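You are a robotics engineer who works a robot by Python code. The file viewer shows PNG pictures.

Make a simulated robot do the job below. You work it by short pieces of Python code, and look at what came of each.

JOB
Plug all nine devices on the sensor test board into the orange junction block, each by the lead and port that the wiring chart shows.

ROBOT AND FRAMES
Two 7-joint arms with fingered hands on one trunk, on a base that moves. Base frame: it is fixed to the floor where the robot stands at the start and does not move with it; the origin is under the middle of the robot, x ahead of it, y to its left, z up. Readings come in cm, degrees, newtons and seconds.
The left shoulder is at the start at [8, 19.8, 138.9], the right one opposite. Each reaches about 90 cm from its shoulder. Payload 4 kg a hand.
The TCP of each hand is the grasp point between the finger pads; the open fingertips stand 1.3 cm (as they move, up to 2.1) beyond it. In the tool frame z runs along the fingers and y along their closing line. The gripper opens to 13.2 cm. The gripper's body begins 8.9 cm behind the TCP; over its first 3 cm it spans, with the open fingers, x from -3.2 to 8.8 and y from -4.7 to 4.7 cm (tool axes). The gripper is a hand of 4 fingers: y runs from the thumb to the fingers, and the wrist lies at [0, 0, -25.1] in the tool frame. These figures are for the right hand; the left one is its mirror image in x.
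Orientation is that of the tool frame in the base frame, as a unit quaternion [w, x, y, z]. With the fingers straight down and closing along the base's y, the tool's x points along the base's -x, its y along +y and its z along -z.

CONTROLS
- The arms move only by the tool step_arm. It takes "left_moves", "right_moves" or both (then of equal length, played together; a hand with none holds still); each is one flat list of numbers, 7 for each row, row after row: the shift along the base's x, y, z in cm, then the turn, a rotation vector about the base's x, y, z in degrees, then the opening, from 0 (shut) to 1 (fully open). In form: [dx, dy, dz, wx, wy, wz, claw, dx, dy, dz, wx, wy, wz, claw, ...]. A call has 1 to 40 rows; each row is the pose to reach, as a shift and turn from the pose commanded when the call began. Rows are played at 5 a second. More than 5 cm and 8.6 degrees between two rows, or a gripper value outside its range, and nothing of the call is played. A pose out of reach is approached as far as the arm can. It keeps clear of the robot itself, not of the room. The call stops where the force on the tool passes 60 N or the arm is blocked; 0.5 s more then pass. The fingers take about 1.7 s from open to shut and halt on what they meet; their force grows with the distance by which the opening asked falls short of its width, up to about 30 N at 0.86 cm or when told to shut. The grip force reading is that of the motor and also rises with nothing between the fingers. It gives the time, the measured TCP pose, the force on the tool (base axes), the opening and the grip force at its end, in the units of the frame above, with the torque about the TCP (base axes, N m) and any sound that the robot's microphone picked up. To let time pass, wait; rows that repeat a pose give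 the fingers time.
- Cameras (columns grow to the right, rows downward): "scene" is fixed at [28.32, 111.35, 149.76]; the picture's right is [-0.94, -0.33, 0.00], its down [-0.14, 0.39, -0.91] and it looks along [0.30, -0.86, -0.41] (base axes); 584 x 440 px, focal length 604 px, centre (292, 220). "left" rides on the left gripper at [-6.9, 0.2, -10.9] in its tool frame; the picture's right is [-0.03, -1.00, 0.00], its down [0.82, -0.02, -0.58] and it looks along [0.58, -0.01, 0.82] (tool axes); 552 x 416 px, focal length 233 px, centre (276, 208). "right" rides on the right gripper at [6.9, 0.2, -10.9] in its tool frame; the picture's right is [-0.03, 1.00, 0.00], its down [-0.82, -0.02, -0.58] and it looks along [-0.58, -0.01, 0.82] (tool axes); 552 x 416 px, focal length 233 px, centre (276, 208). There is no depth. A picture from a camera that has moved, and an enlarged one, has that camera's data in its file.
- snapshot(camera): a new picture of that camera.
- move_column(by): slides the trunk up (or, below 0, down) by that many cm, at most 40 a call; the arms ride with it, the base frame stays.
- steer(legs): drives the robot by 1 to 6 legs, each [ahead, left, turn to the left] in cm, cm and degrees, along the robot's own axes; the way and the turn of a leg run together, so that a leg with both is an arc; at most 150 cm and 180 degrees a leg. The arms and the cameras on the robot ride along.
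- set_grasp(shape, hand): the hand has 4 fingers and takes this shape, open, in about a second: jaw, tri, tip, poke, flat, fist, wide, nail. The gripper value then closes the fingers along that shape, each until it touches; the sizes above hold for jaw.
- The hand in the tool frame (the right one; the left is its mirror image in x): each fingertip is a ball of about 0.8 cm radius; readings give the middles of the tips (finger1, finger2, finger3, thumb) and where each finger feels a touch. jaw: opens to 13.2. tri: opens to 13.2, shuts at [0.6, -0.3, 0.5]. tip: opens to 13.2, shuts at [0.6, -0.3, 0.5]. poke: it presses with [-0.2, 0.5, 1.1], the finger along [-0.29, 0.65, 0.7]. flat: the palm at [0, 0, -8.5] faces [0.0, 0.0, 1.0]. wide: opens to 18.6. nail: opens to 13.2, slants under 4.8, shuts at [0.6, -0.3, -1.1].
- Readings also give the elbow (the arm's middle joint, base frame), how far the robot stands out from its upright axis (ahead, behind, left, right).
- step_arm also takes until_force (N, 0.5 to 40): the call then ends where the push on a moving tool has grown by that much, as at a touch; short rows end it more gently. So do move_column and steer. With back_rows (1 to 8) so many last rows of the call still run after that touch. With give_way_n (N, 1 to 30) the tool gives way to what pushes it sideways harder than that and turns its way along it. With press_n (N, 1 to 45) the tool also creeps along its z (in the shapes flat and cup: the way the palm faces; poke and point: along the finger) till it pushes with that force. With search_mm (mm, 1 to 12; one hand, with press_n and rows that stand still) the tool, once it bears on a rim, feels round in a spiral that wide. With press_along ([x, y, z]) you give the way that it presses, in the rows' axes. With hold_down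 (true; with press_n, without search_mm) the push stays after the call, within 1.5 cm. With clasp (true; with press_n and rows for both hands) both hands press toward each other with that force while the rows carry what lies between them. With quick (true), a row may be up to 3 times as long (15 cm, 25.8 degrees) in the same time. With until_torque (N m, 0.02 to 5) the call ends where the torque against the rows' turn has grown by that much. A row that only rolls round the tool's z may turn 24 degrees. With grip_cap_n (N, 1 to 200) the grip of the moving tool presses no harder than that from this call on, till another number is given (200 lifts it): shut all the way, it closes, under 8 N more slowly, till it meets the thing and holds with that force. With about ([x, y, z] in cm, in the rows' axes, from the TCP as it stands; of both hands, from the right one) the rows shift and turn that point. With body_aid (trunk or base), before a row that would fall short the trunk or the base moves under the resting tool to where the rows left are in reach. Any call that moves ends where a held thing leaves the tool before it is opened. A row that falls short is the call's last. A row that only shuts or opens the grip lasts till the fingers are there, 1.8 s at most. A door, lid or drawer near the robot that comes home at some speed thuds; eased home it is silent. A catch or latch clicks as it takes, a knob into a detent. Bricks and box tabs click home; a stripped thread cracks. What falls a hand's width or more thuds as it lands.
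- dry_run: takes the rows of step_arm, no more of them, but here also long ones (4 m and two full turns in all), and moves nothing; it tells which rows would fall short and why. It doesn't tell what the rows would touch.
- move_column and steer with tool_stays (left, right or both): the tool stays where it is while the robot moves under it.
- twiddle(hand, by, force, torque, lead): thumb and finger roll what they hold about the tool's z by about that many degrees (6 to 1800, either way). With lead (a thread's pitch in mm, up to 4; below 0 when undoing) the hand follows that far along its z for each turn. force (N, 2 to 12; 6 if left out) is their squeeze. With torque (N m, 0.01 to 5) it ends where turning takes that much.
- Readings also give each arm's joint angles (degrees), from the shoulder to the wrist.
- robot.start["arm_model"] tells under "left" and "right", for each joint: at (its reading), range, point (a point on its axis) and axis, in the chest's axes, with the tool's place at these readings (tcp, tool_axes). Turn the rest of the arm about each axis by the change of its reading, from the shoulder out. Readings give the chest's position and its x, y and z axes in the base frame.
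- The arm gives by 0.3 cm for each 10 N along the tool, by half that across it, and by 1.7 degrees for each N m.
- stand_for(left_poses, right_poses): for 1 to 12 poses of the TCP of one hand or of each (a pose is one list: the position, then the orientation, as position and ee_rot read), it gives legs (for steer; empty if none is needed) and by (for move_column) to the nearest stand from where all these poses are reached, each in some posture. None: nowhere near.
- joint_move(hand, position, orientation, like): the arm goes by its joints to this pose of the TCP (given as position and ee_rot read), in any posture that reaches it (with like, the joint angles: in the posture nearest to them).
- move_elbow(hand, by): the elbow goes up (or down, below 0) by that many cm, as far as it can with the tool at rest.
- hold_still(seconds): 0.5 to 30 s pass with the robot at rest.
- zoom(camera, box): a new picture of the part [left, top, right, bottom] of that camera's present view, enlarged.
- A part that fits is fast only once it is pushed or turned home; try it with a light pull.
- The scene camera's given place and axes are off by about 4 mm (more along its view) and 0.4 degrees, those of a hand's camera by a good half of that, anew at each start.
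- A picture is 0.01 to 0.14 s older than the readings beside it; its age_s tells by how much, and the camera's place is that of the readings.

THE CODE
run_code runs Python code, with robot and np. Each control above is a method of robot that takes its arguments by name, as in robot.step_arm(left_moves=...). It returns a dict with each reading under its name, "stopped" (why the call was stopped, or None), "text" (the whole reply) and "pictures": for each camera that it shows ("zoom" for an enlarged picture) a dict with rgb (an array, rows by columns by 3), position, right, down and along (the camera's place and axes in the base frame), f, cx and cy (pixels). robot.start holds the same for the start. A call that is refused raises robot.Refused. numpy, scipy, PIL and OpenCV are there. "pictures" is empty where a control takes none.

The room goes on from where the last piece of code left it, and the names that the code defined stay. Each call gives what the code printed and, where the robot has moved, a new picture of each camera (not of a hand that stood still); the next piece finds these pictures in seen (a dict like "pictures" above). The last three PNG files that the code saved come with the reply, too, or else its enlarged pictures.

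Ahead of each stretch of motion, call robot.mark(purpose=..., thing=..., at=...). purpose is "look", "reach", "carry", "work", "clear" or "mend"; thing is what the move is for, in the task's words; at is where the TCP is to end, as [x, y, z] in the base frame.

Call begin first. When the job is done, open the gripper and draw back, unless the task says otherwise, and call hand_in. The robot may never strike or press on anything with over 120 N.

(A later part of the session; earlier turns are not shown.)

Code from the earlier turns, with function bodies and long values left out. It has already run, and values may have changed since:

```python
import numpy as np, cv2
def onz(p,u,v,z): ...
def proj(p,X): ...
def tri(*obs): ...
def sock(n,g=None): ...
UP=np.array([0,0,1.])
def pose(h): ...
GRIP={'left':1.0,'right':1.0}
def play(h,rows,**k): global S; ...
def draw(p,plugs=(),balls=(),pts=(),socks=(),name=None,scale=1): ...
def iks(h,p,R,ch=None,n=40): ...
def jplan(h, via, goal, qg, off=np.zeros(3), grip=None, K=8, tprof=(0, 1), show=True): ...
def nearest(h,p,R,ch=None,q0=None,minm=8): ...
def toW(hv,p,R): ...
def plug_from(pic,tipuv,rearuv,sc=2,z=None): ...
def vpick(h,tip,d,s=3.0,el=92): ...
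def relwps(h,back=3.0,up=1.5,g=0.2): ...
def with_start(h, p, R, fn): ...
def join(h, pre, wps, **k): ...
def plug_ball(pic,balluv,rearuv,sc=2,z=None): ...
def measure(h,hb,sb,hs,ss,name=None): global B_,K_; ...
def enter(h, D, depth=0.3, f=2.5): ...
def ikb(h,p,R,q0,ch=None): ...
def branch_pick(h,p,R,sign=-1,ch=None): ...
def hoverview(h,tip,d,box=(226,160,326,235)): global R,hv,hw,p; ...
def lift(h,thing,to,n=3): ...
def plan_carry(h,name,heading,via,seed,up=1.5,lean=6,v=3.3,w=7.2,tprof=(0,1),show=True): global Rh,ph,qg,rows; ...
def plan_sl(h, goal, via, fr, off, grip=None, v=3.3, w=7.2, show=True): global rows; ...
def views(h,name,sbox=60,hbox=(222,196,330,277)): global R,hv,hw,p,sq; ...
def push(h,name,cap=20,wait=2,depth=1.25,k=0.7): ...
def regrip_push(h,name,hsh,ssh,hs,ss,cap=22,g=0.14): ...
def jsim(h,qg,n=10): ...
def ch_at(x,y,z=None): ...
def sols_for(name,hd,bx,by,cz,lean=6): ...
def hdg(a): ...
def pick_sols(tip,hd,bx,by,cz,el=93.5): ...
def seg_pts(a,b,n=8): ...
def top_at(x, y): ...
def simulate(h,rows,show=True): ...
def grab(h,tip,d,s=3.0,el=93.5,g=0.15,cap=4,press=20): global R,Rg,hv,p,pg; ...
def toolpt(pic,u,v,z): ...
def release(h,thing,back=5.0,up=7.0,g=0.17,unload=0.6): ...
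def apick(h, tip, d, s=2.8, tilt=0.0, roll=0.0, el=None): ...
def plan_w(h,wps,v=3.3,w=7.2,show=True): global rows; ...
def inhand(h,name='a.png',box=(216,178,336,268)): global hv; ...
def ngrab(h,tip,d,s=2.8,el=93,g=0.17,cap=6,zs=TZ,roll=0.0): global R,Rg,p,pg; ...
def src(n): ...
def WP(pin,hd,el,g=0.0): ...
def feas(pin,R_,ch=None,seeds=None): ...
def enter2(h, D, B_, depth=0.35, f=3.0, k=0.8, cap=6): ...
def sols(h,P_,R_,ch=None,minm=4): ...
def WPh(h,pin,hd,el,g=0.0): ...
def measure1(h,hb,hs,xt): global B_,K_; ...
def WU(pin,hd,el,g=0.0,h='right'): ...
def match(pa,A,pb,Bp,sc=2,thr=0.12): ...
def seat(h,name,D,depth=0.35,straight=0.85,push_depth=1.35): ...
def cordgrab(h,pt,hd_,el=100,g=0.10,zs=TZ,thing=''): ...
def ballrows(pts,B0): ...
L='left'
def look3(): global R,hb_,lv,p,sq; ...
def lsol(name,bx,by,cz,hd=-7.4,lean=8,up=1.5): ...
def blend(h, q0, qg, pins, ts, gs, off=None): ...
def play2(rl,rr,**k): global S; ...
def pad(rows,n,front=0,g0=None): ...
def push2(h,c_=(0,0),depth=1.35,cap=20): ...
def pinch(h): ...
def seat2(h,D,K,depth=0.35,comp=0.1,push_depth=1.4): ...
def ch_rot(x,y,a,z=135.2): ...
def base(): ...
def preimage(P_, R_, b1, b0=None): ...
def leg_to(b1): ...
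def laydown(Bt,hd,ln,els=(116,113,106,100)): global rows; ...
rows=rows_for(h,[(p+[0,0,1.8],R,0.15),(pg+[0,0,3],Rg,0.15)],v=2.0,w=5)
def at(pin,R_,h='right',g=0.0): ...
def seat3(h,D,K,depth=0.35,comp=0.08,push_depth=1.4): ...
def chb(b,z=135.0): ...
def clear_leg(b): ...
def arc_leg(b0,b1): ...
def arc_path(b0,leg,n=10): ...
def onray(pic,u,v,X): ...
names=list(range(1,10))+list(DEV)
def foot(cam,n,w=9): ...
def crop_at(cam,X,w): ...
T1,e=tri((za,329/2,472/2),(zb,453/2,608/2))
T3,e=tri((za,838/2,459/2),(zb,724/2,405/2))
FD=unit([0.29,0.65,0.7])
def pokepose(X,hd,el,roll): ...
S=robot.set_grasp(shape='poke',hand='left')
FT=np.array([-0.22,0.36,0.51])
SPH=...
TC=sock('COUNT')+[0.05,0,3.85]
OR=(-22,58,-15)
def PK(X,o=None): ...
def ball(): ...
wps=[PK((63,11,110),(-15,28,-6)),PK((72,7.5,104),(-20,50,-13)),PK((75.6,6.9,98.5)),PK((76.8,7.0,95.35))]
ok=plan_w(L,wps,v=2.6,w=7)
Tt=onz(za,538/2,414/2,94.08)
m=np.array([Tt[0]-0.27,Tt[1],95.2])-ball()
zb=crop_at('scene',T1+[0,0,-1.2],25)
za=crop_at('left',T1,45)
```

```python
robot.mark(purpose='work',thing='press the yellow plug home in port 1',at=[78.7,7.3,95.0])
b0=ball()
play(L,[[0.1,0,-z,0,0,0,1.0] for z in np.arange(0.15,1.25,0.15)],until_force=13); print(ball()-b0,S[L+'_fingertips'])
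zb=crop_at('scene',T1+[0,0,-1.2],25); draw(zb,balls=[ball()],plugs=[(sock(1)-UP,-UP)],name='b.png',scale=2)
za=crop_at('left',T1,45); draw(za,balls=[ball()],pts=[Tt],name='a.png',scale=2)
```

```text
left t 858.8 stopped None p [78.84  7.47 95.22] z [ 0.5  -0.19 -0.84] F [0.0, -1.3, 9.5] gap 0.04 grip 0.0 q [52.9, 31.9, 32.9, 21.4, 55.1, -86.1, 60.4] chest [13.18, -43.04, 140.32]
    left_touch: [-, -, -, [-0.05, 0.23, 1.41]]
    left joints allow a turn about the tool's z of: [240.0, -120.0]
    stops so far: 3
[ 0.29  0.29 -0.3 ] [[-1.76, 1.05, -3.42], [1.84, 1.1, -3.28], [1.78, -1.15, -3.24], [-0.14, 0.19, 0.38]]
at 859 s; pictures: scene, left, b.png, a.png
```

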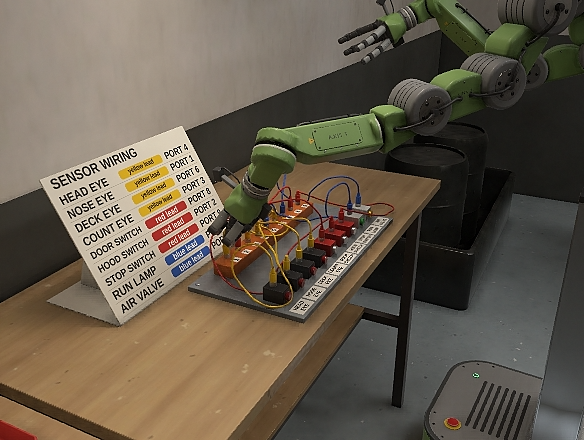

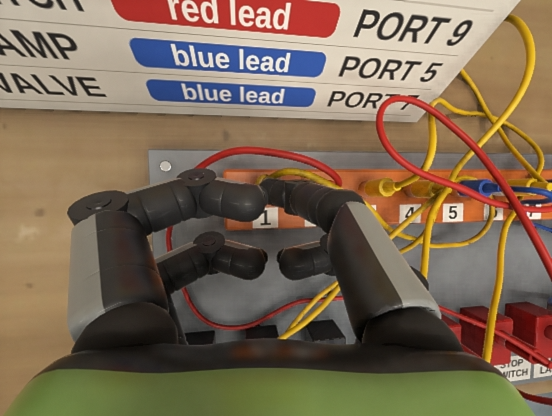

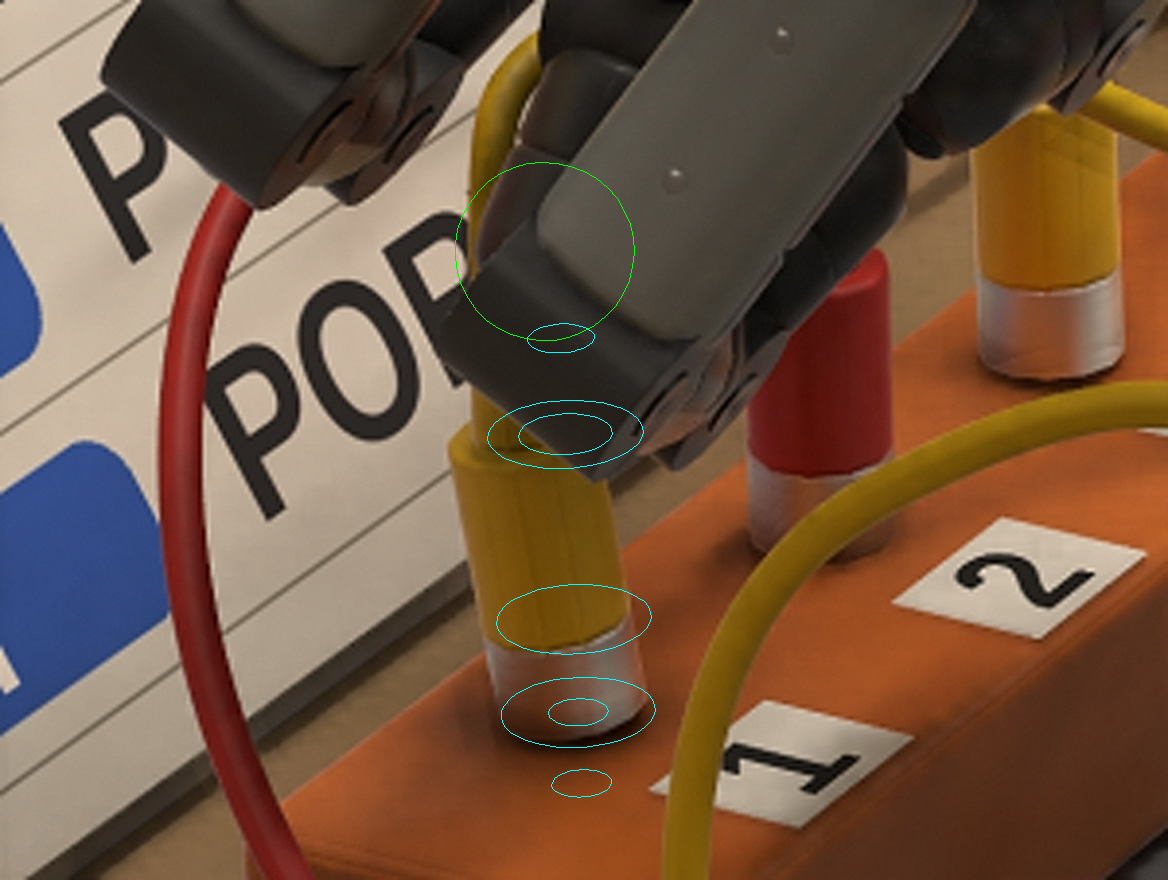

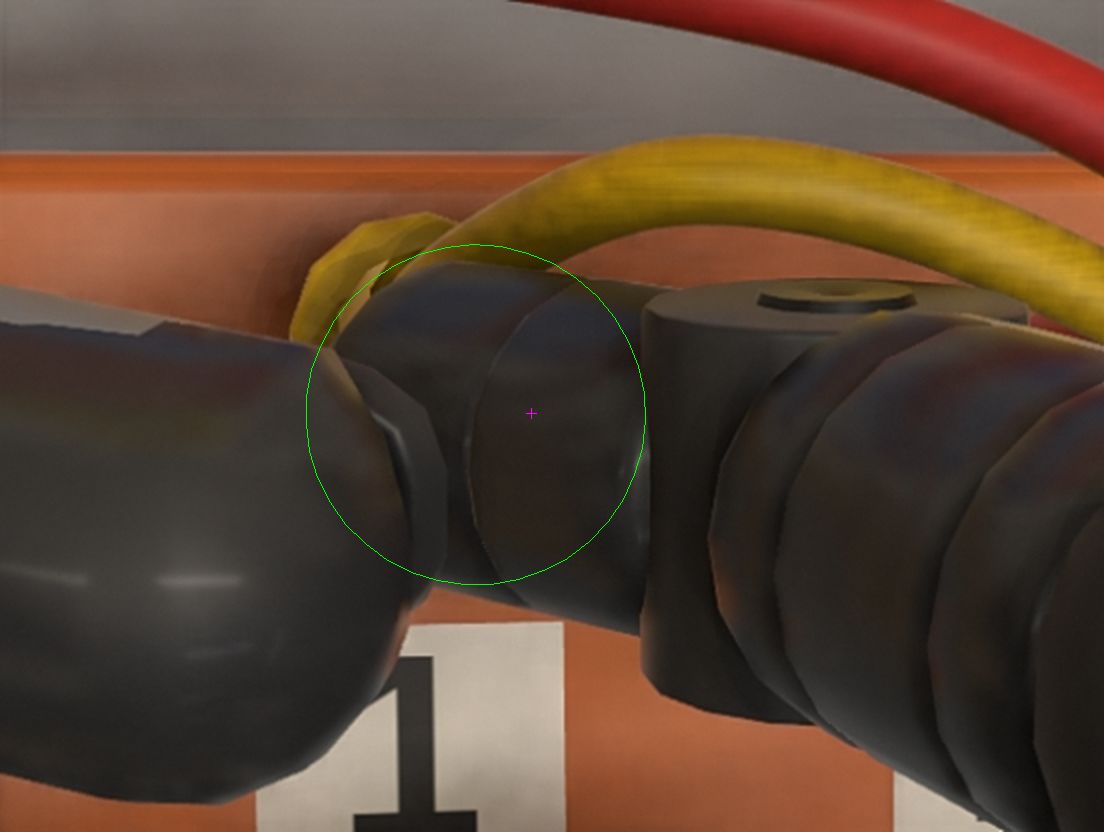

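```python
bt,e=tri((za,412/2,335/2),(zb,528/2,444/2)); print(bt,e,'on z',onz(za,412/2,335/2,93.1),sock(1))
print(proj(za,sock(1)+[0,0,2.82])*2)
b0=ball()
play(L,[[-0.42*a,-0.3*a,-0.12*a,0,0,0,1.0] for a in (0.25,0.5,0.75,1,1)]); print(ball()-b0)
zb=crop_at('scene',T1+[0,0,-1.2],25); draw(zb,plugs=[(sock(1)-UP,-UP)],name='b.png',scale=2)
za=crop_at('left',T1,45); draw(za,balls=[ball()],plugs=[(sock(1)-UP,-UP)],name='a.png',scale=2)
```

```text
[79.55  7.58 92.96] [0.1, 0.1] on z [79.64  7.64 93.1 ] [79.15  7.38 90.22]
[471.37 418.65]
left t 860.3 stopped None p [78.36  7.24 95.16] z [ 0.5  -0.19 -0.84] F [-0.7, 0.3, 10.0] gap 0.04 grip 0.0 q [53.0, 29.8, 34.6, 22.3, 55.3, -86.7, 60.8] chest [13.18, -43.0, 140.32]
    left_touch: [-, -, -, [0.04, 0.07, 1.25]]
    left joints allow a turn about the tool's z of: [240.0, -110.0]
    stops so far: 3
[-0.51 -0.51 -0.07]
at 860 s; pictures: scene, left, b.png, a.png
```

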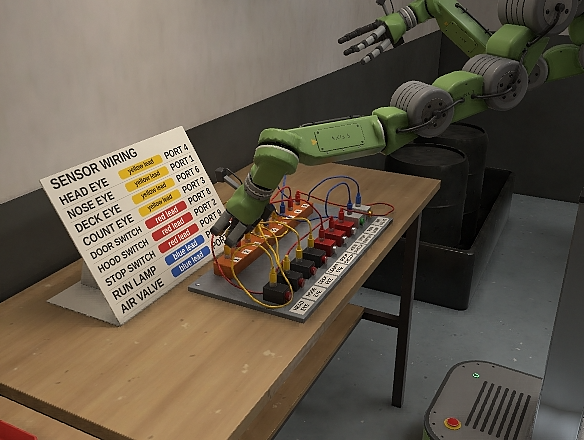

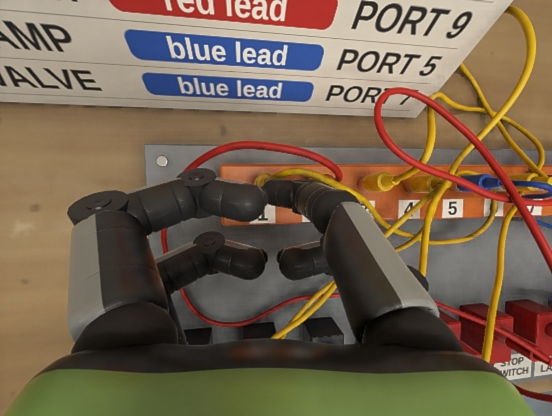

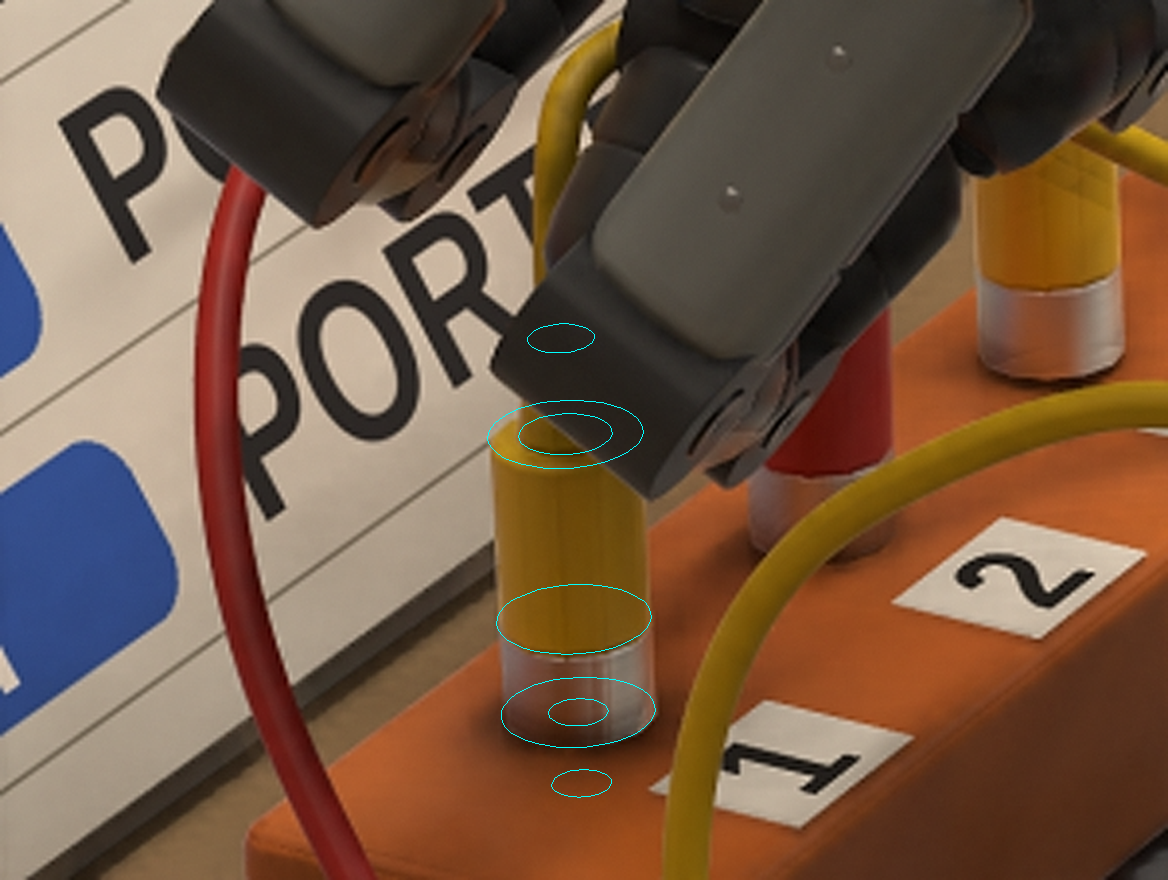

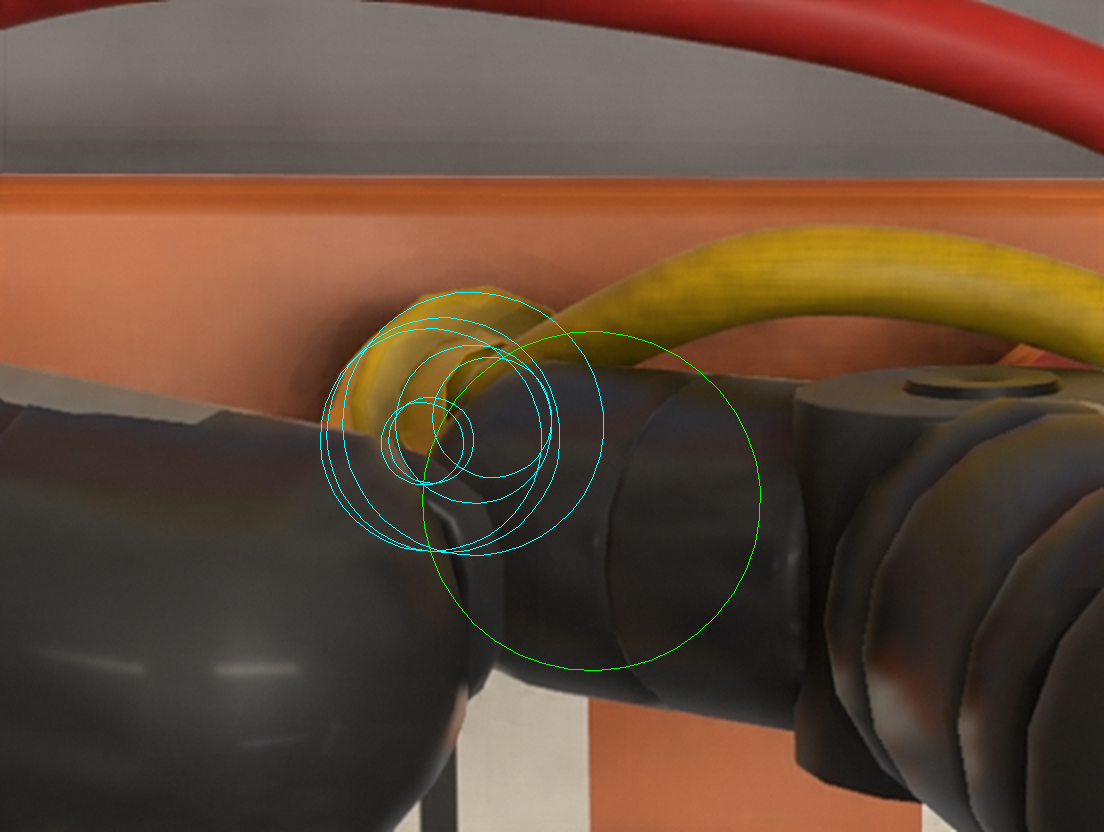

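```python
robot.mark(purpose='clear',thing='yellow plug in port 1',at=[75.8,6.8,97.5])
play(L,[[0,0,0.4,0,0,0,1],[-0.2,0,0.9,0,0,0,1],[-1.2,-0.2,1.6,0,0,0,1],[-2.5,-0.4,2.8,0,0,0,1]])
zb=crop_at('scene',T1+[0,0,-1.2],25); draw(zb,plugs=[(sock(1)-UP,-UP)],name='b.png',scale=2)
```

```text
left t 861.6 stopped None p [75.78  6.71 97.12] z [ 0.5  -0.19 -0.85] F [-0.1, -0.1, -0.6] gap 0.04 grip 0.1 q [54.4, 19.6, 46.4, 26.3, 57.7, -94.4, 65.7] chest [13.37, -42.81, 140.3]
    left joints allow a turn about the tool's z of: [250.0, -110.0]
    stops so far: 3
at 862 s; pictures: scene, left, b.png
```

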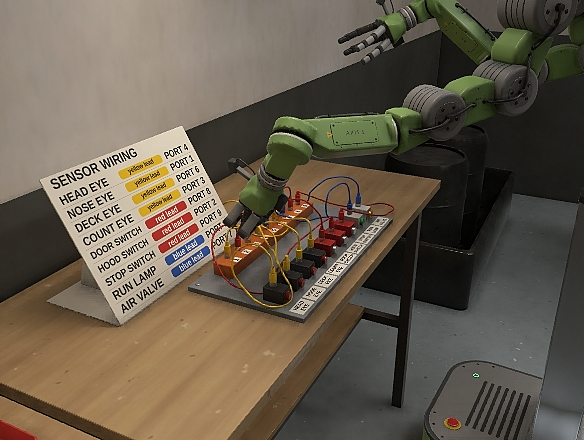

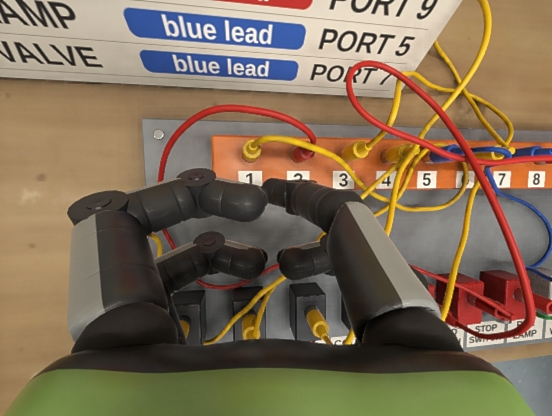

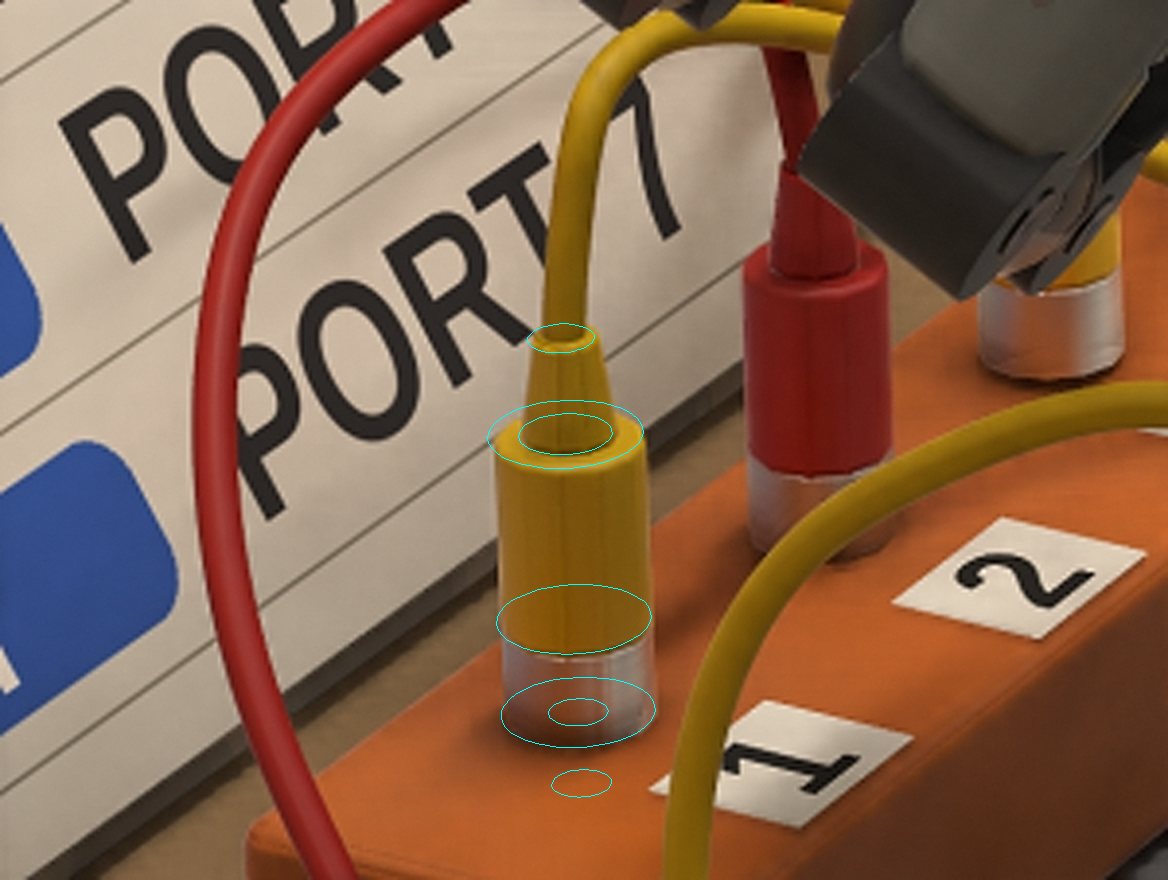

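```python
FT=np.array(S[L+'_fingertips'][3]); print(FT)
robot.mark(purpose='mend',thing='yellow plug in port 3: press it fully home',at=[77.4,-1.2,95.4])
wps=[PK((75.6,3.5,97.6)),PK((75.9,-0.6,97.2)),PK((76.5,-1.2,95.4))]
if plan_w(L,wps,v=1.8,show=False):
    play(L,rows); print(ball())
    zb=crop_at('scene',T3+[-1,0,0],35); draw(zb,balls=[ball()],pts=[T3],name='b.png',scale=2)
    za=crop_at('left',T3,70); draw(za,balls=[ball()],pts=[T3],name='a.png',scale=2)
```

```text
[-0.14 -0.01  0.58]
7 rows every row is in reach
left t 863.5 stopped None p [76.11 -1.04 95.96] z [ 0.49 -0.2  -0.85] F [0.2, 0.1, 0.1] gap 0.04 grip 0.1 q [47.5, 4.8, 56.5, 34.0, 56.0, -94.5, 73.3] chest [13.29, -42.76, 139.78]
    left joints allow a turn about the tool's z of: [250.0, -110.0]
    stops so far: 3
[76.51 -1.18 95.54]
at 864 s; pictures: scene, left, b.png, a.png
```

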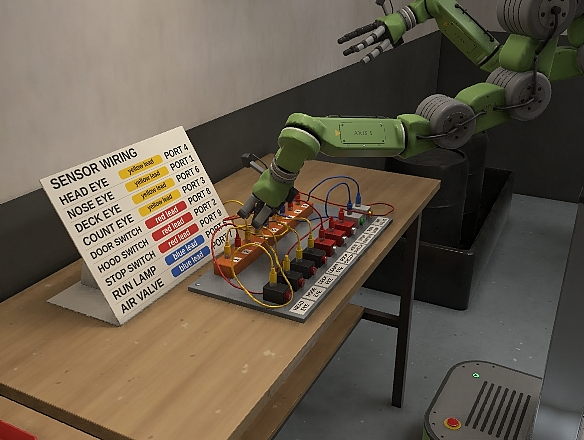

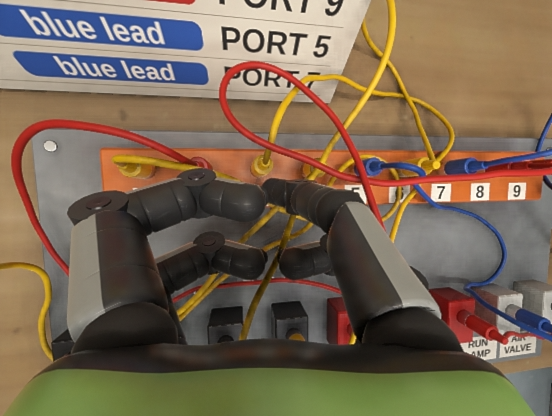

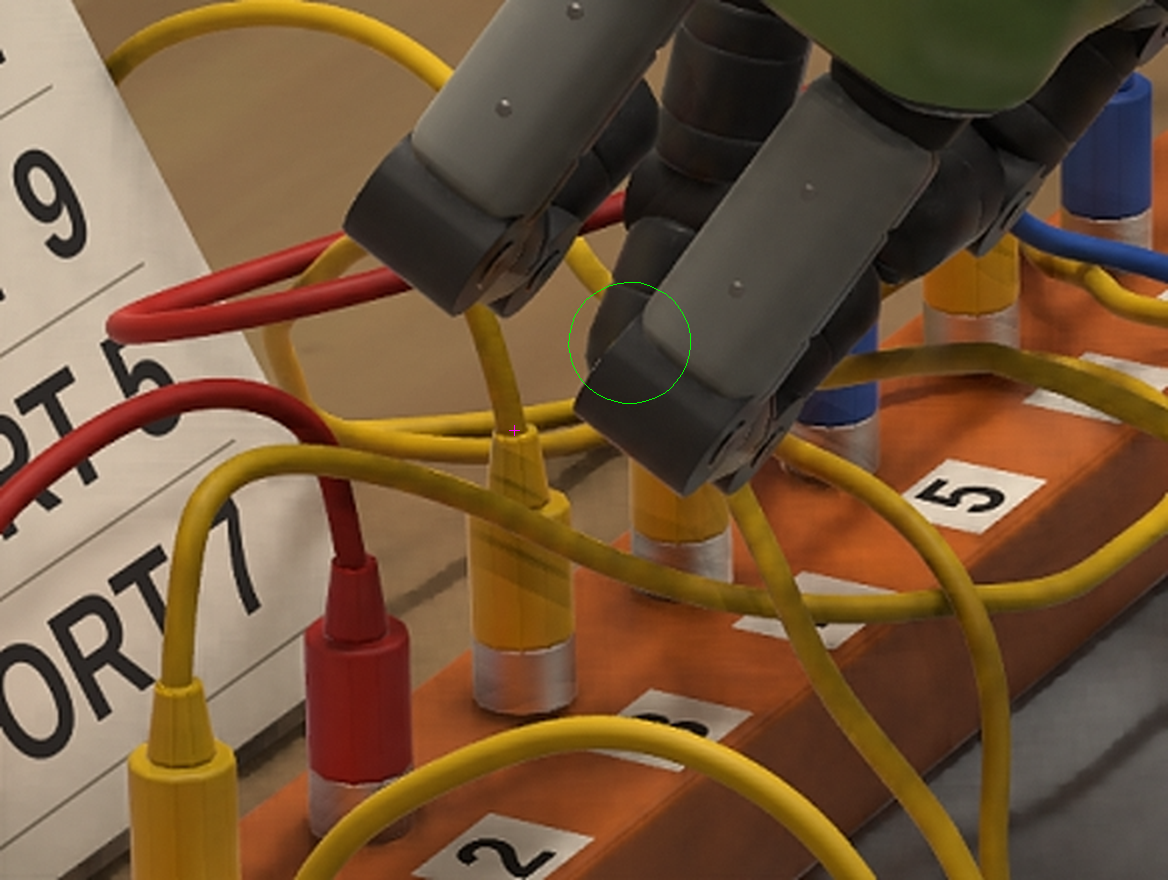

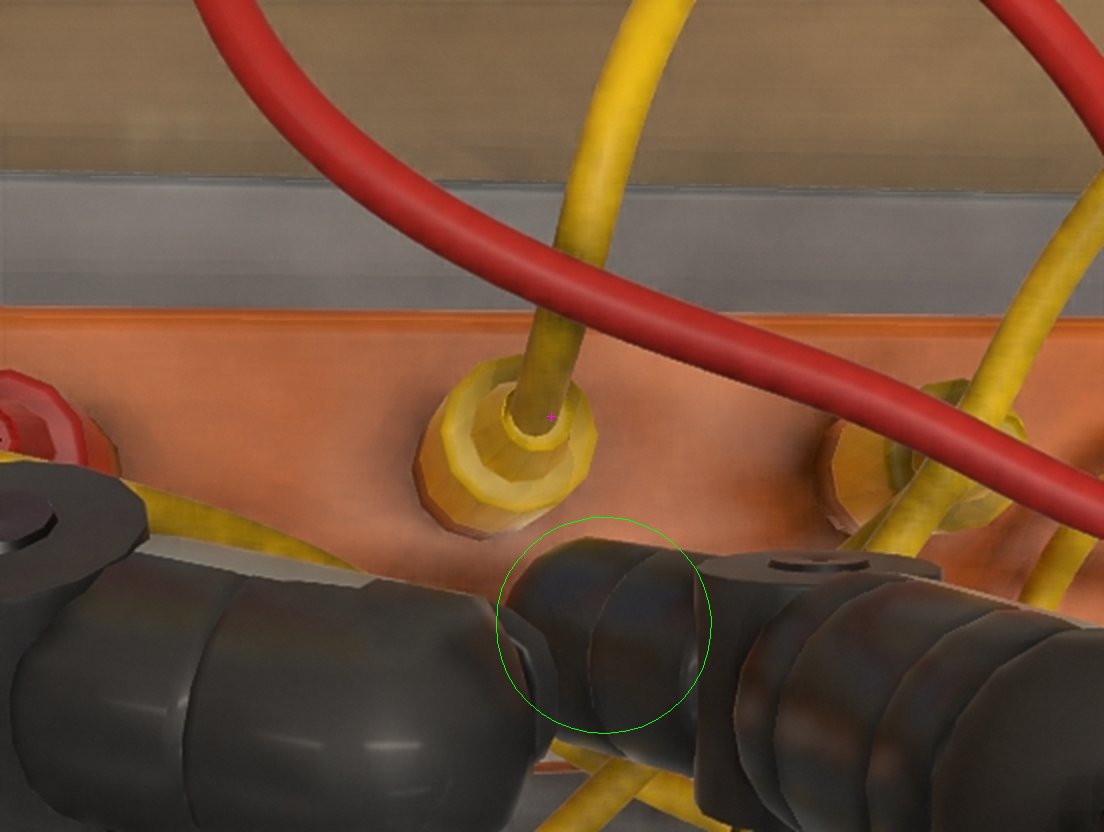

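```python
Tt=onz(za,536/2,413/2,94.1); print(Tt,sock(3)); m=np.array([Tt[0]-0.47,Tt[1]-0.05,95.3])-ball(); print(m)
robot.mark(purpose='work',thing='press the yellow plug home in port 3',at=[77.3,-1.1,95.2])
play(L,[[m[0]*a,m[1]*b,m[2]*b,0,0,0,1.0] for a,b in ((0.4,0.6),(0.8,1),(1,1),(1,1))],until_force=4); b0=ball(); print(b0)
zs=np.arange(0.15,1.3,0.15)
play(L,[[-0.15*max(0,z-0.3),-0.25*max(0,z-0.3),-z,0,0,0,1.0] for z in zs],until_force=12); print(ball()-b0)
zb=crop_at('scene',T3+[0,0,-1.2],25); draw(zb,plugs=[(sock(3)-UP,-UP)],name='b.png',scale=2)
za=crop_at('left',T3,45); draw(za,balls=[ball()],plugs=[(sock(3)-UP,-UP)],name='a.png',scale=2)
```

```text
[78.26 -1.09 94.1 ] [78.07 -0.93 90.22]
[ 1.28  0.04 -0.24]
left t 864.5 stopped None p [77.34 -0.83 95.58] z [ 0.49 -0.21 -0.85] F [-0.1, 0.7, 0.5] gap 0.04 grip 0.1 q [46.8, 8.4, 53.7, 32.0, 55.2, -92.7, 72.7] chest [13.26, -42.78, 139.82]
    left joints allow a turn about the tool's z of: [250.0, -110.0]
    stops so far: 3
[77.74 -0.97 95.16]
left t 866.6 stopped None p [77.34 -1.25 95.22] z [ 0.5  -0.2  -0.84] F [-0.5, -0.2, 11.1] gap 0.04 grip 0.1 q [46.6, 8.1, 52.9, 32.3, 54.8, -91.0, 71.6] chest [12.93, -42.95, 139.92]
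    left_touch: [-, -, -, [-0.09, 0.31, 1.47]]
    left joints allow a turn about the tool's z of: [250.0, -110.0]
    stops so far: 3
[-0.03 -0.24 -0.27]
at 867 s; pictures: scene, left, b.png, a.png
```

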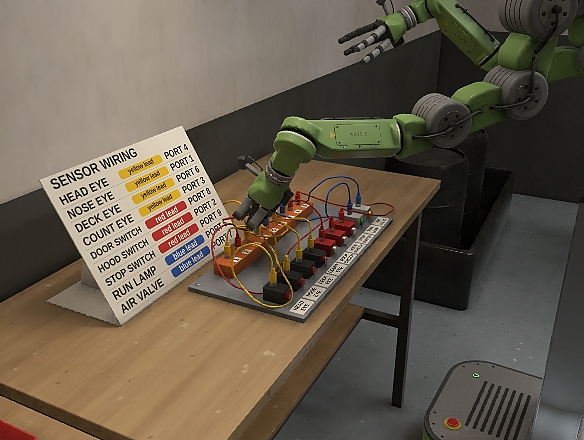

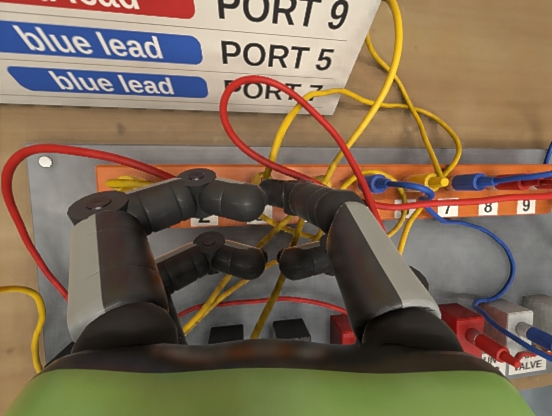

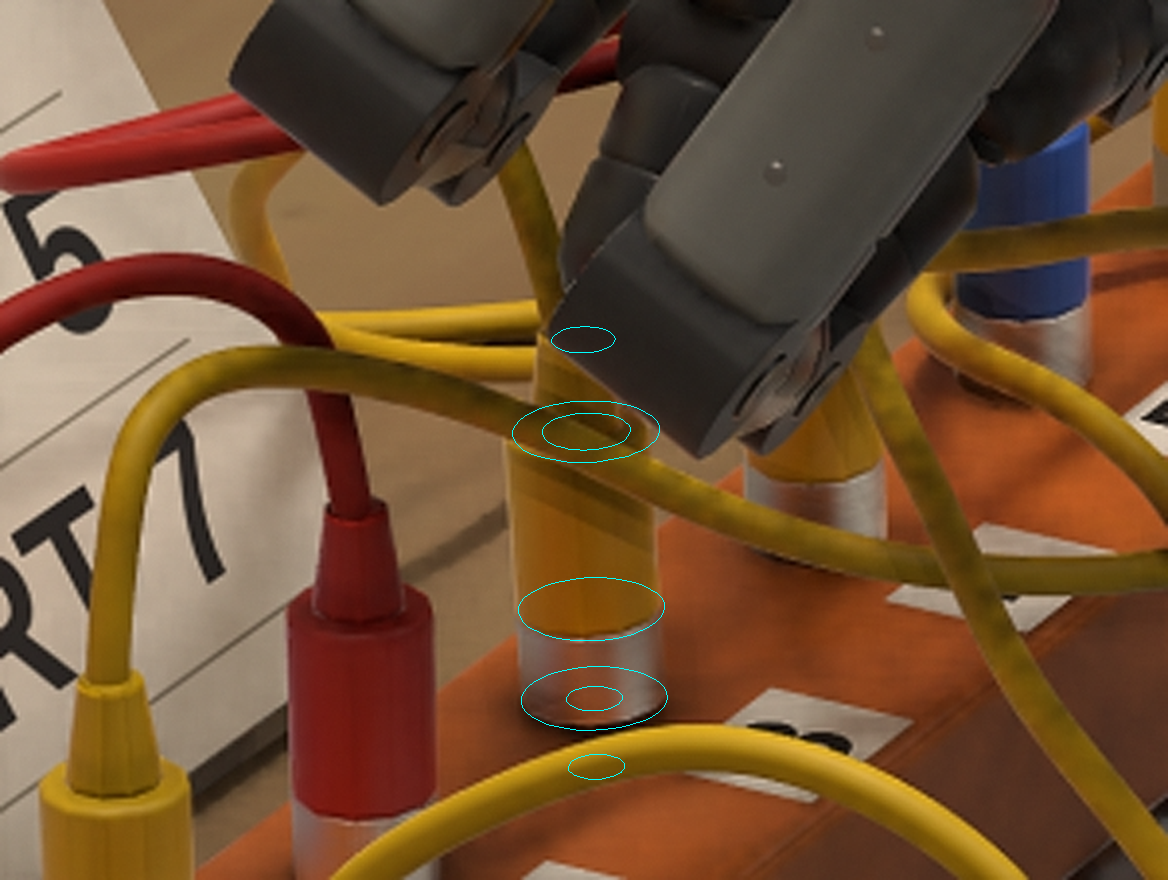

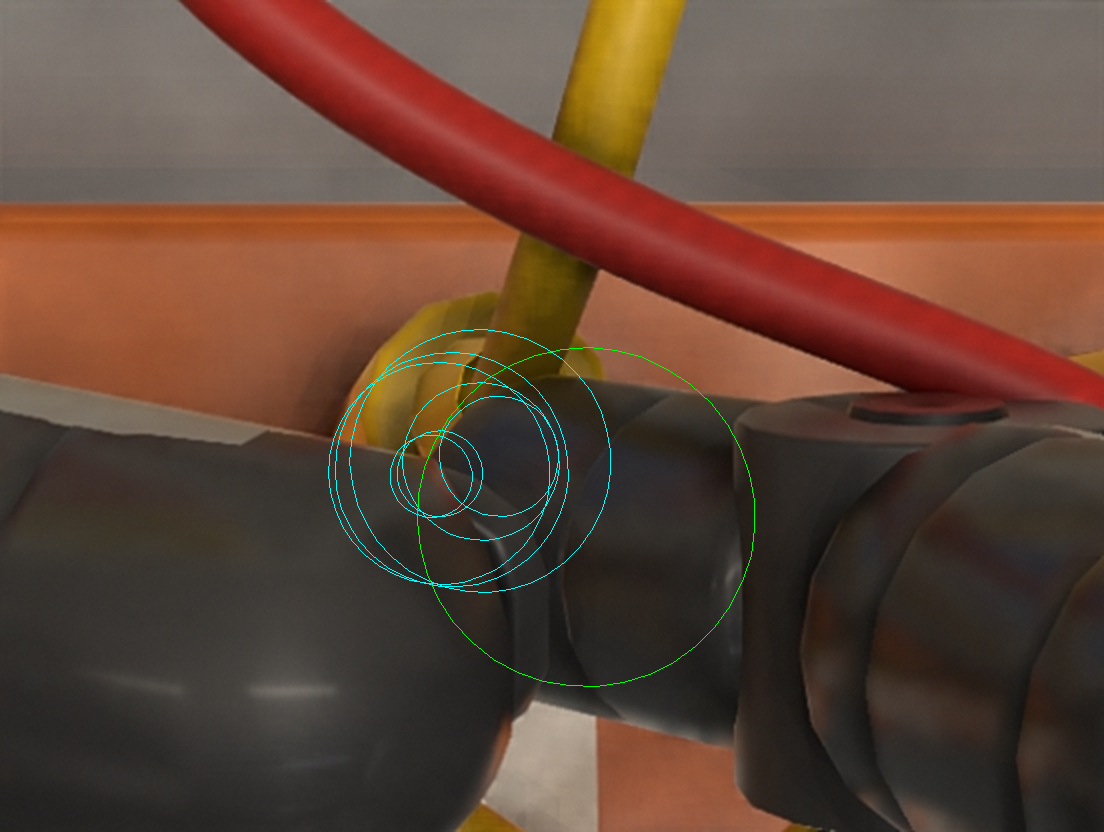

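```python
b0=ball()
play(L,[[-0.2*a,0.05*a,-0.15*a,0,0,0,1.0] for a in (0.35,0.7,1,1)]); print(ball()-b0)
zb=crop_at('scene',T3+[0,0,-1.2],25); draw(zb,plugs=[(sock(3)-UP,-UP)],name='b.png',scale=2); draw(zb,name='c.png',scale=2)
za=crop_at('left',T3,45); draw(za,balls=[ball()],plugs=[(sock(3)-UP,-UP)],name='a.png',scale=2)
```

```text
left t 867.8 stopped None p [77.08 -1.2  94.51] z [ 0.49 -0.2  -0.85] F [1.2, 0.2, -0.1] gap 0.04 grip 0.0 q [46.8, 7.9, 52.5, 32.2, 54.6, -90.8, 71.2] chest [13.46, -42.85, 139.87]
    left_touch: [-, -, -, [-0.44, 0.44, 1.07]]
    left joints allow a turn about the tool's z of: [250.0, -110.0]
    stops so far: 3
[-0.35 -0.13 -0.94]
at 868 s; pictures: scene, left, b.png, c.png, a.png
```

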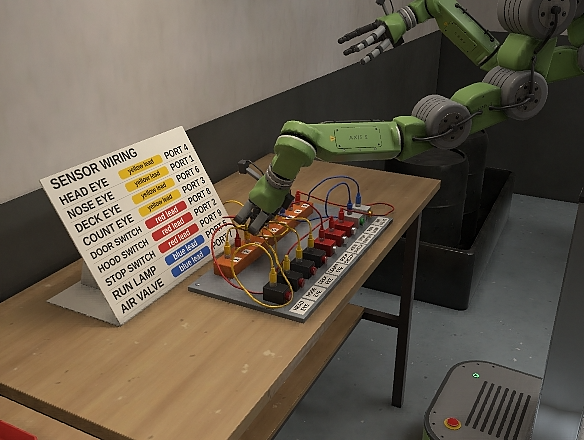

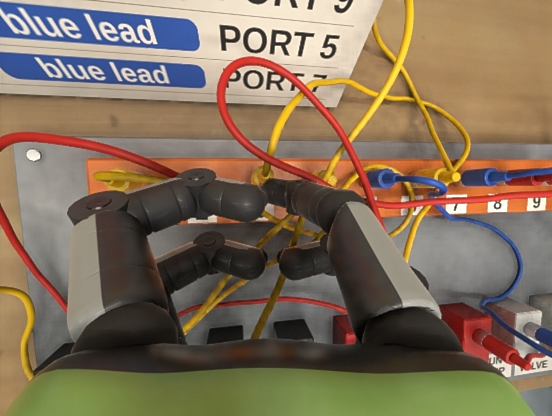

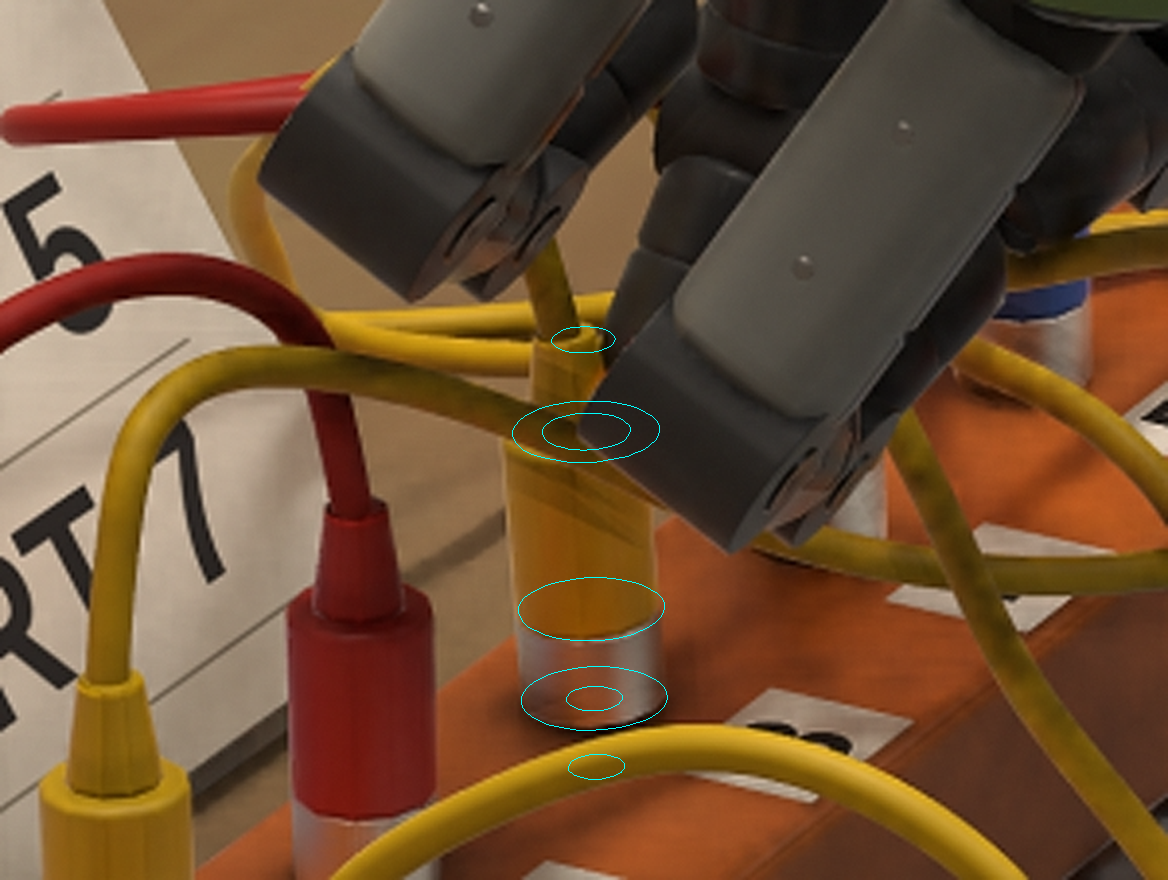

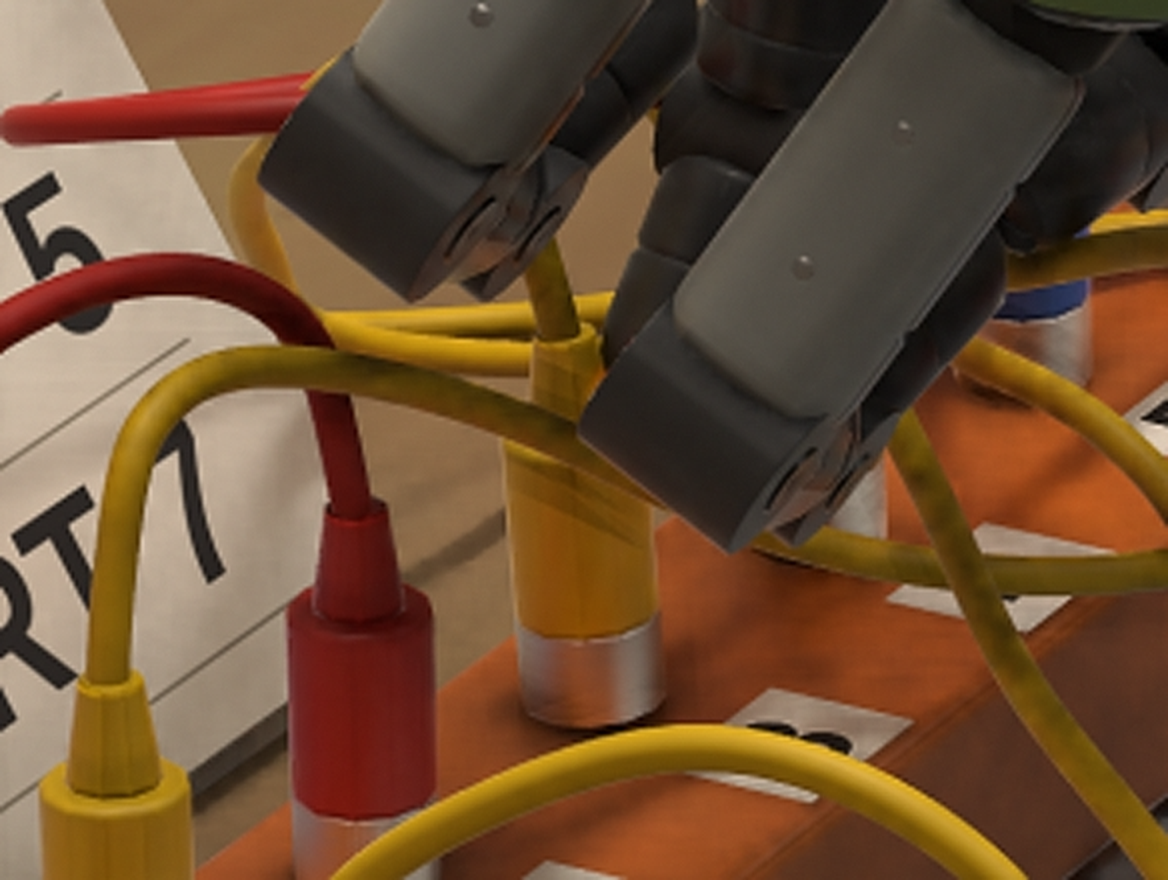

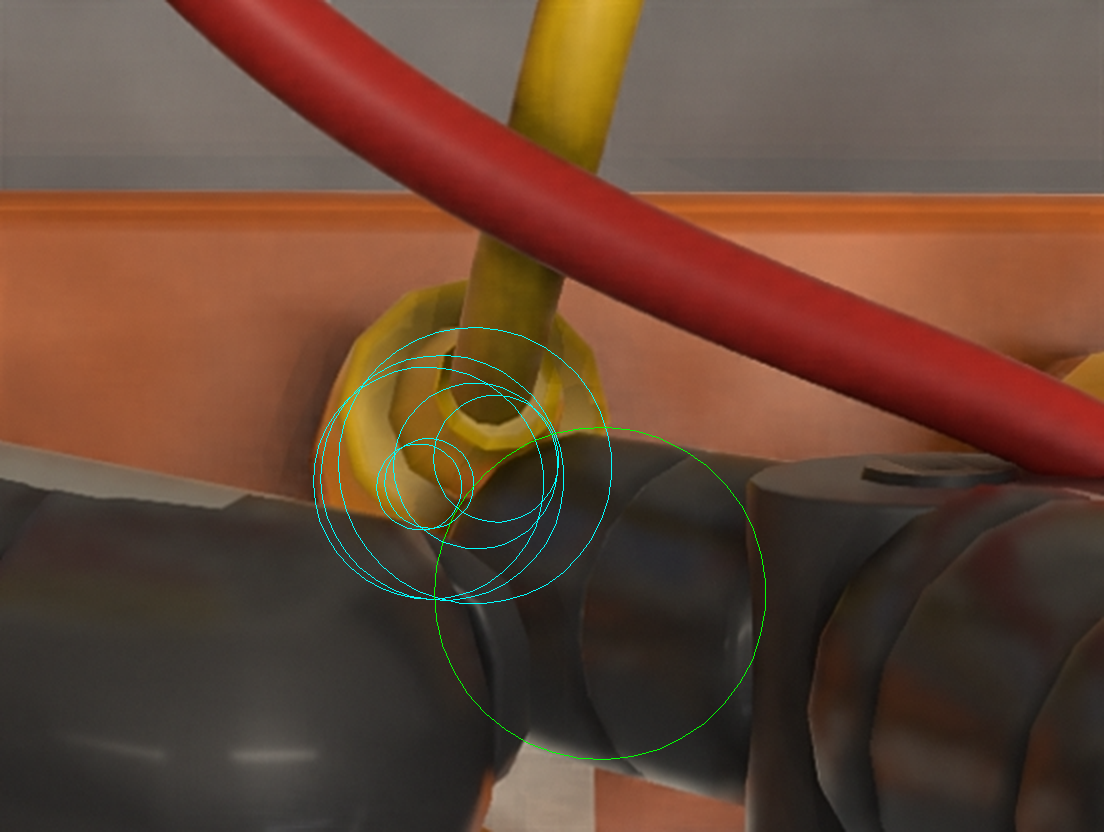

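```python
Tt=onz(za,500/2,388/2,94.07); print(Tt,ball())
m=np.array([Tt[0]-0.36,Tt[1]-0.08,95.2])-ball(); print(m)
robot.mark(purpose='mend',thing='press the yellow plug home in port 3',at=[77.5,-1.1,95.2])
play(L,[[-0.05,0,0.6,0,0,0,1],[m[0]*.3,m[1]*.5,m[2]+0.1,0,0,0,1],[m[0]*.85,m[1],m[2]+0.05,0,0,0,1],[*m,0,0,0,1],[*m,0,0,0,1]],until_force=4); b0=ball(); print(b0)
zs=np.arange(0.15,1.4,0.15)
play(L,[[-0.05*max(0,z-0.3),-0.15*max(0,z-0.3),-z,0,0,0,1.0] for z in zs],until_force=14); print(ball()-b0)
zb=crop_at('scene',T3+[0,0,-1.2],25); draw(zb,plugs=[(sock(3)-UP,-UP)],name='b.png',scale=2)
za=crop_at('left',T3,45); draw(za,balls=[ball()],plugs=[(sock(3)-UP,-UP)],name='a.png',scale=2)
```

```text
[78.39 -0.99 94.07] [77.36 -1.34 93.95]
[0.68 0.27 1.25]
left t 869.2 stopped None p [77.79 -1.03 95.59] z [ 0.49 -0.2  -0.85] F [-1.6, -0.4, -0.9] gap 0.04 grip 0.1 q [46.6, 9.4, 53.0, 31.3, 54.9, -92.1, 72.4] chest [13.44, -42.84, 139.87]
    left joints allow a turn about the tool's z of: [250.0, -110.0]
    stops so far: 3
[78.07 -1.17 95.03]
left t 871.3 stopped None p [77.7  -1.17 95.01] z [ 0.5  -0.2  -0.85] F [-2.4, -2.0, 12.2] gap 0.04 grip 0.1 q [46.5, 9.4, 51.9, 31.4, 54.5, -90.3, 71.1] chest [13.16, -43.03, 139.9]
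    left_touch: [-, -, -, [-0.03, 0.33, 1.1]]
    left joints allow a turn about the tool's z of: [250.0, -110.0]
    stops so far: 3
[-0.1   0.04 -0.39]
at 871 s; pictures: scene, left, b.png, a.png
```

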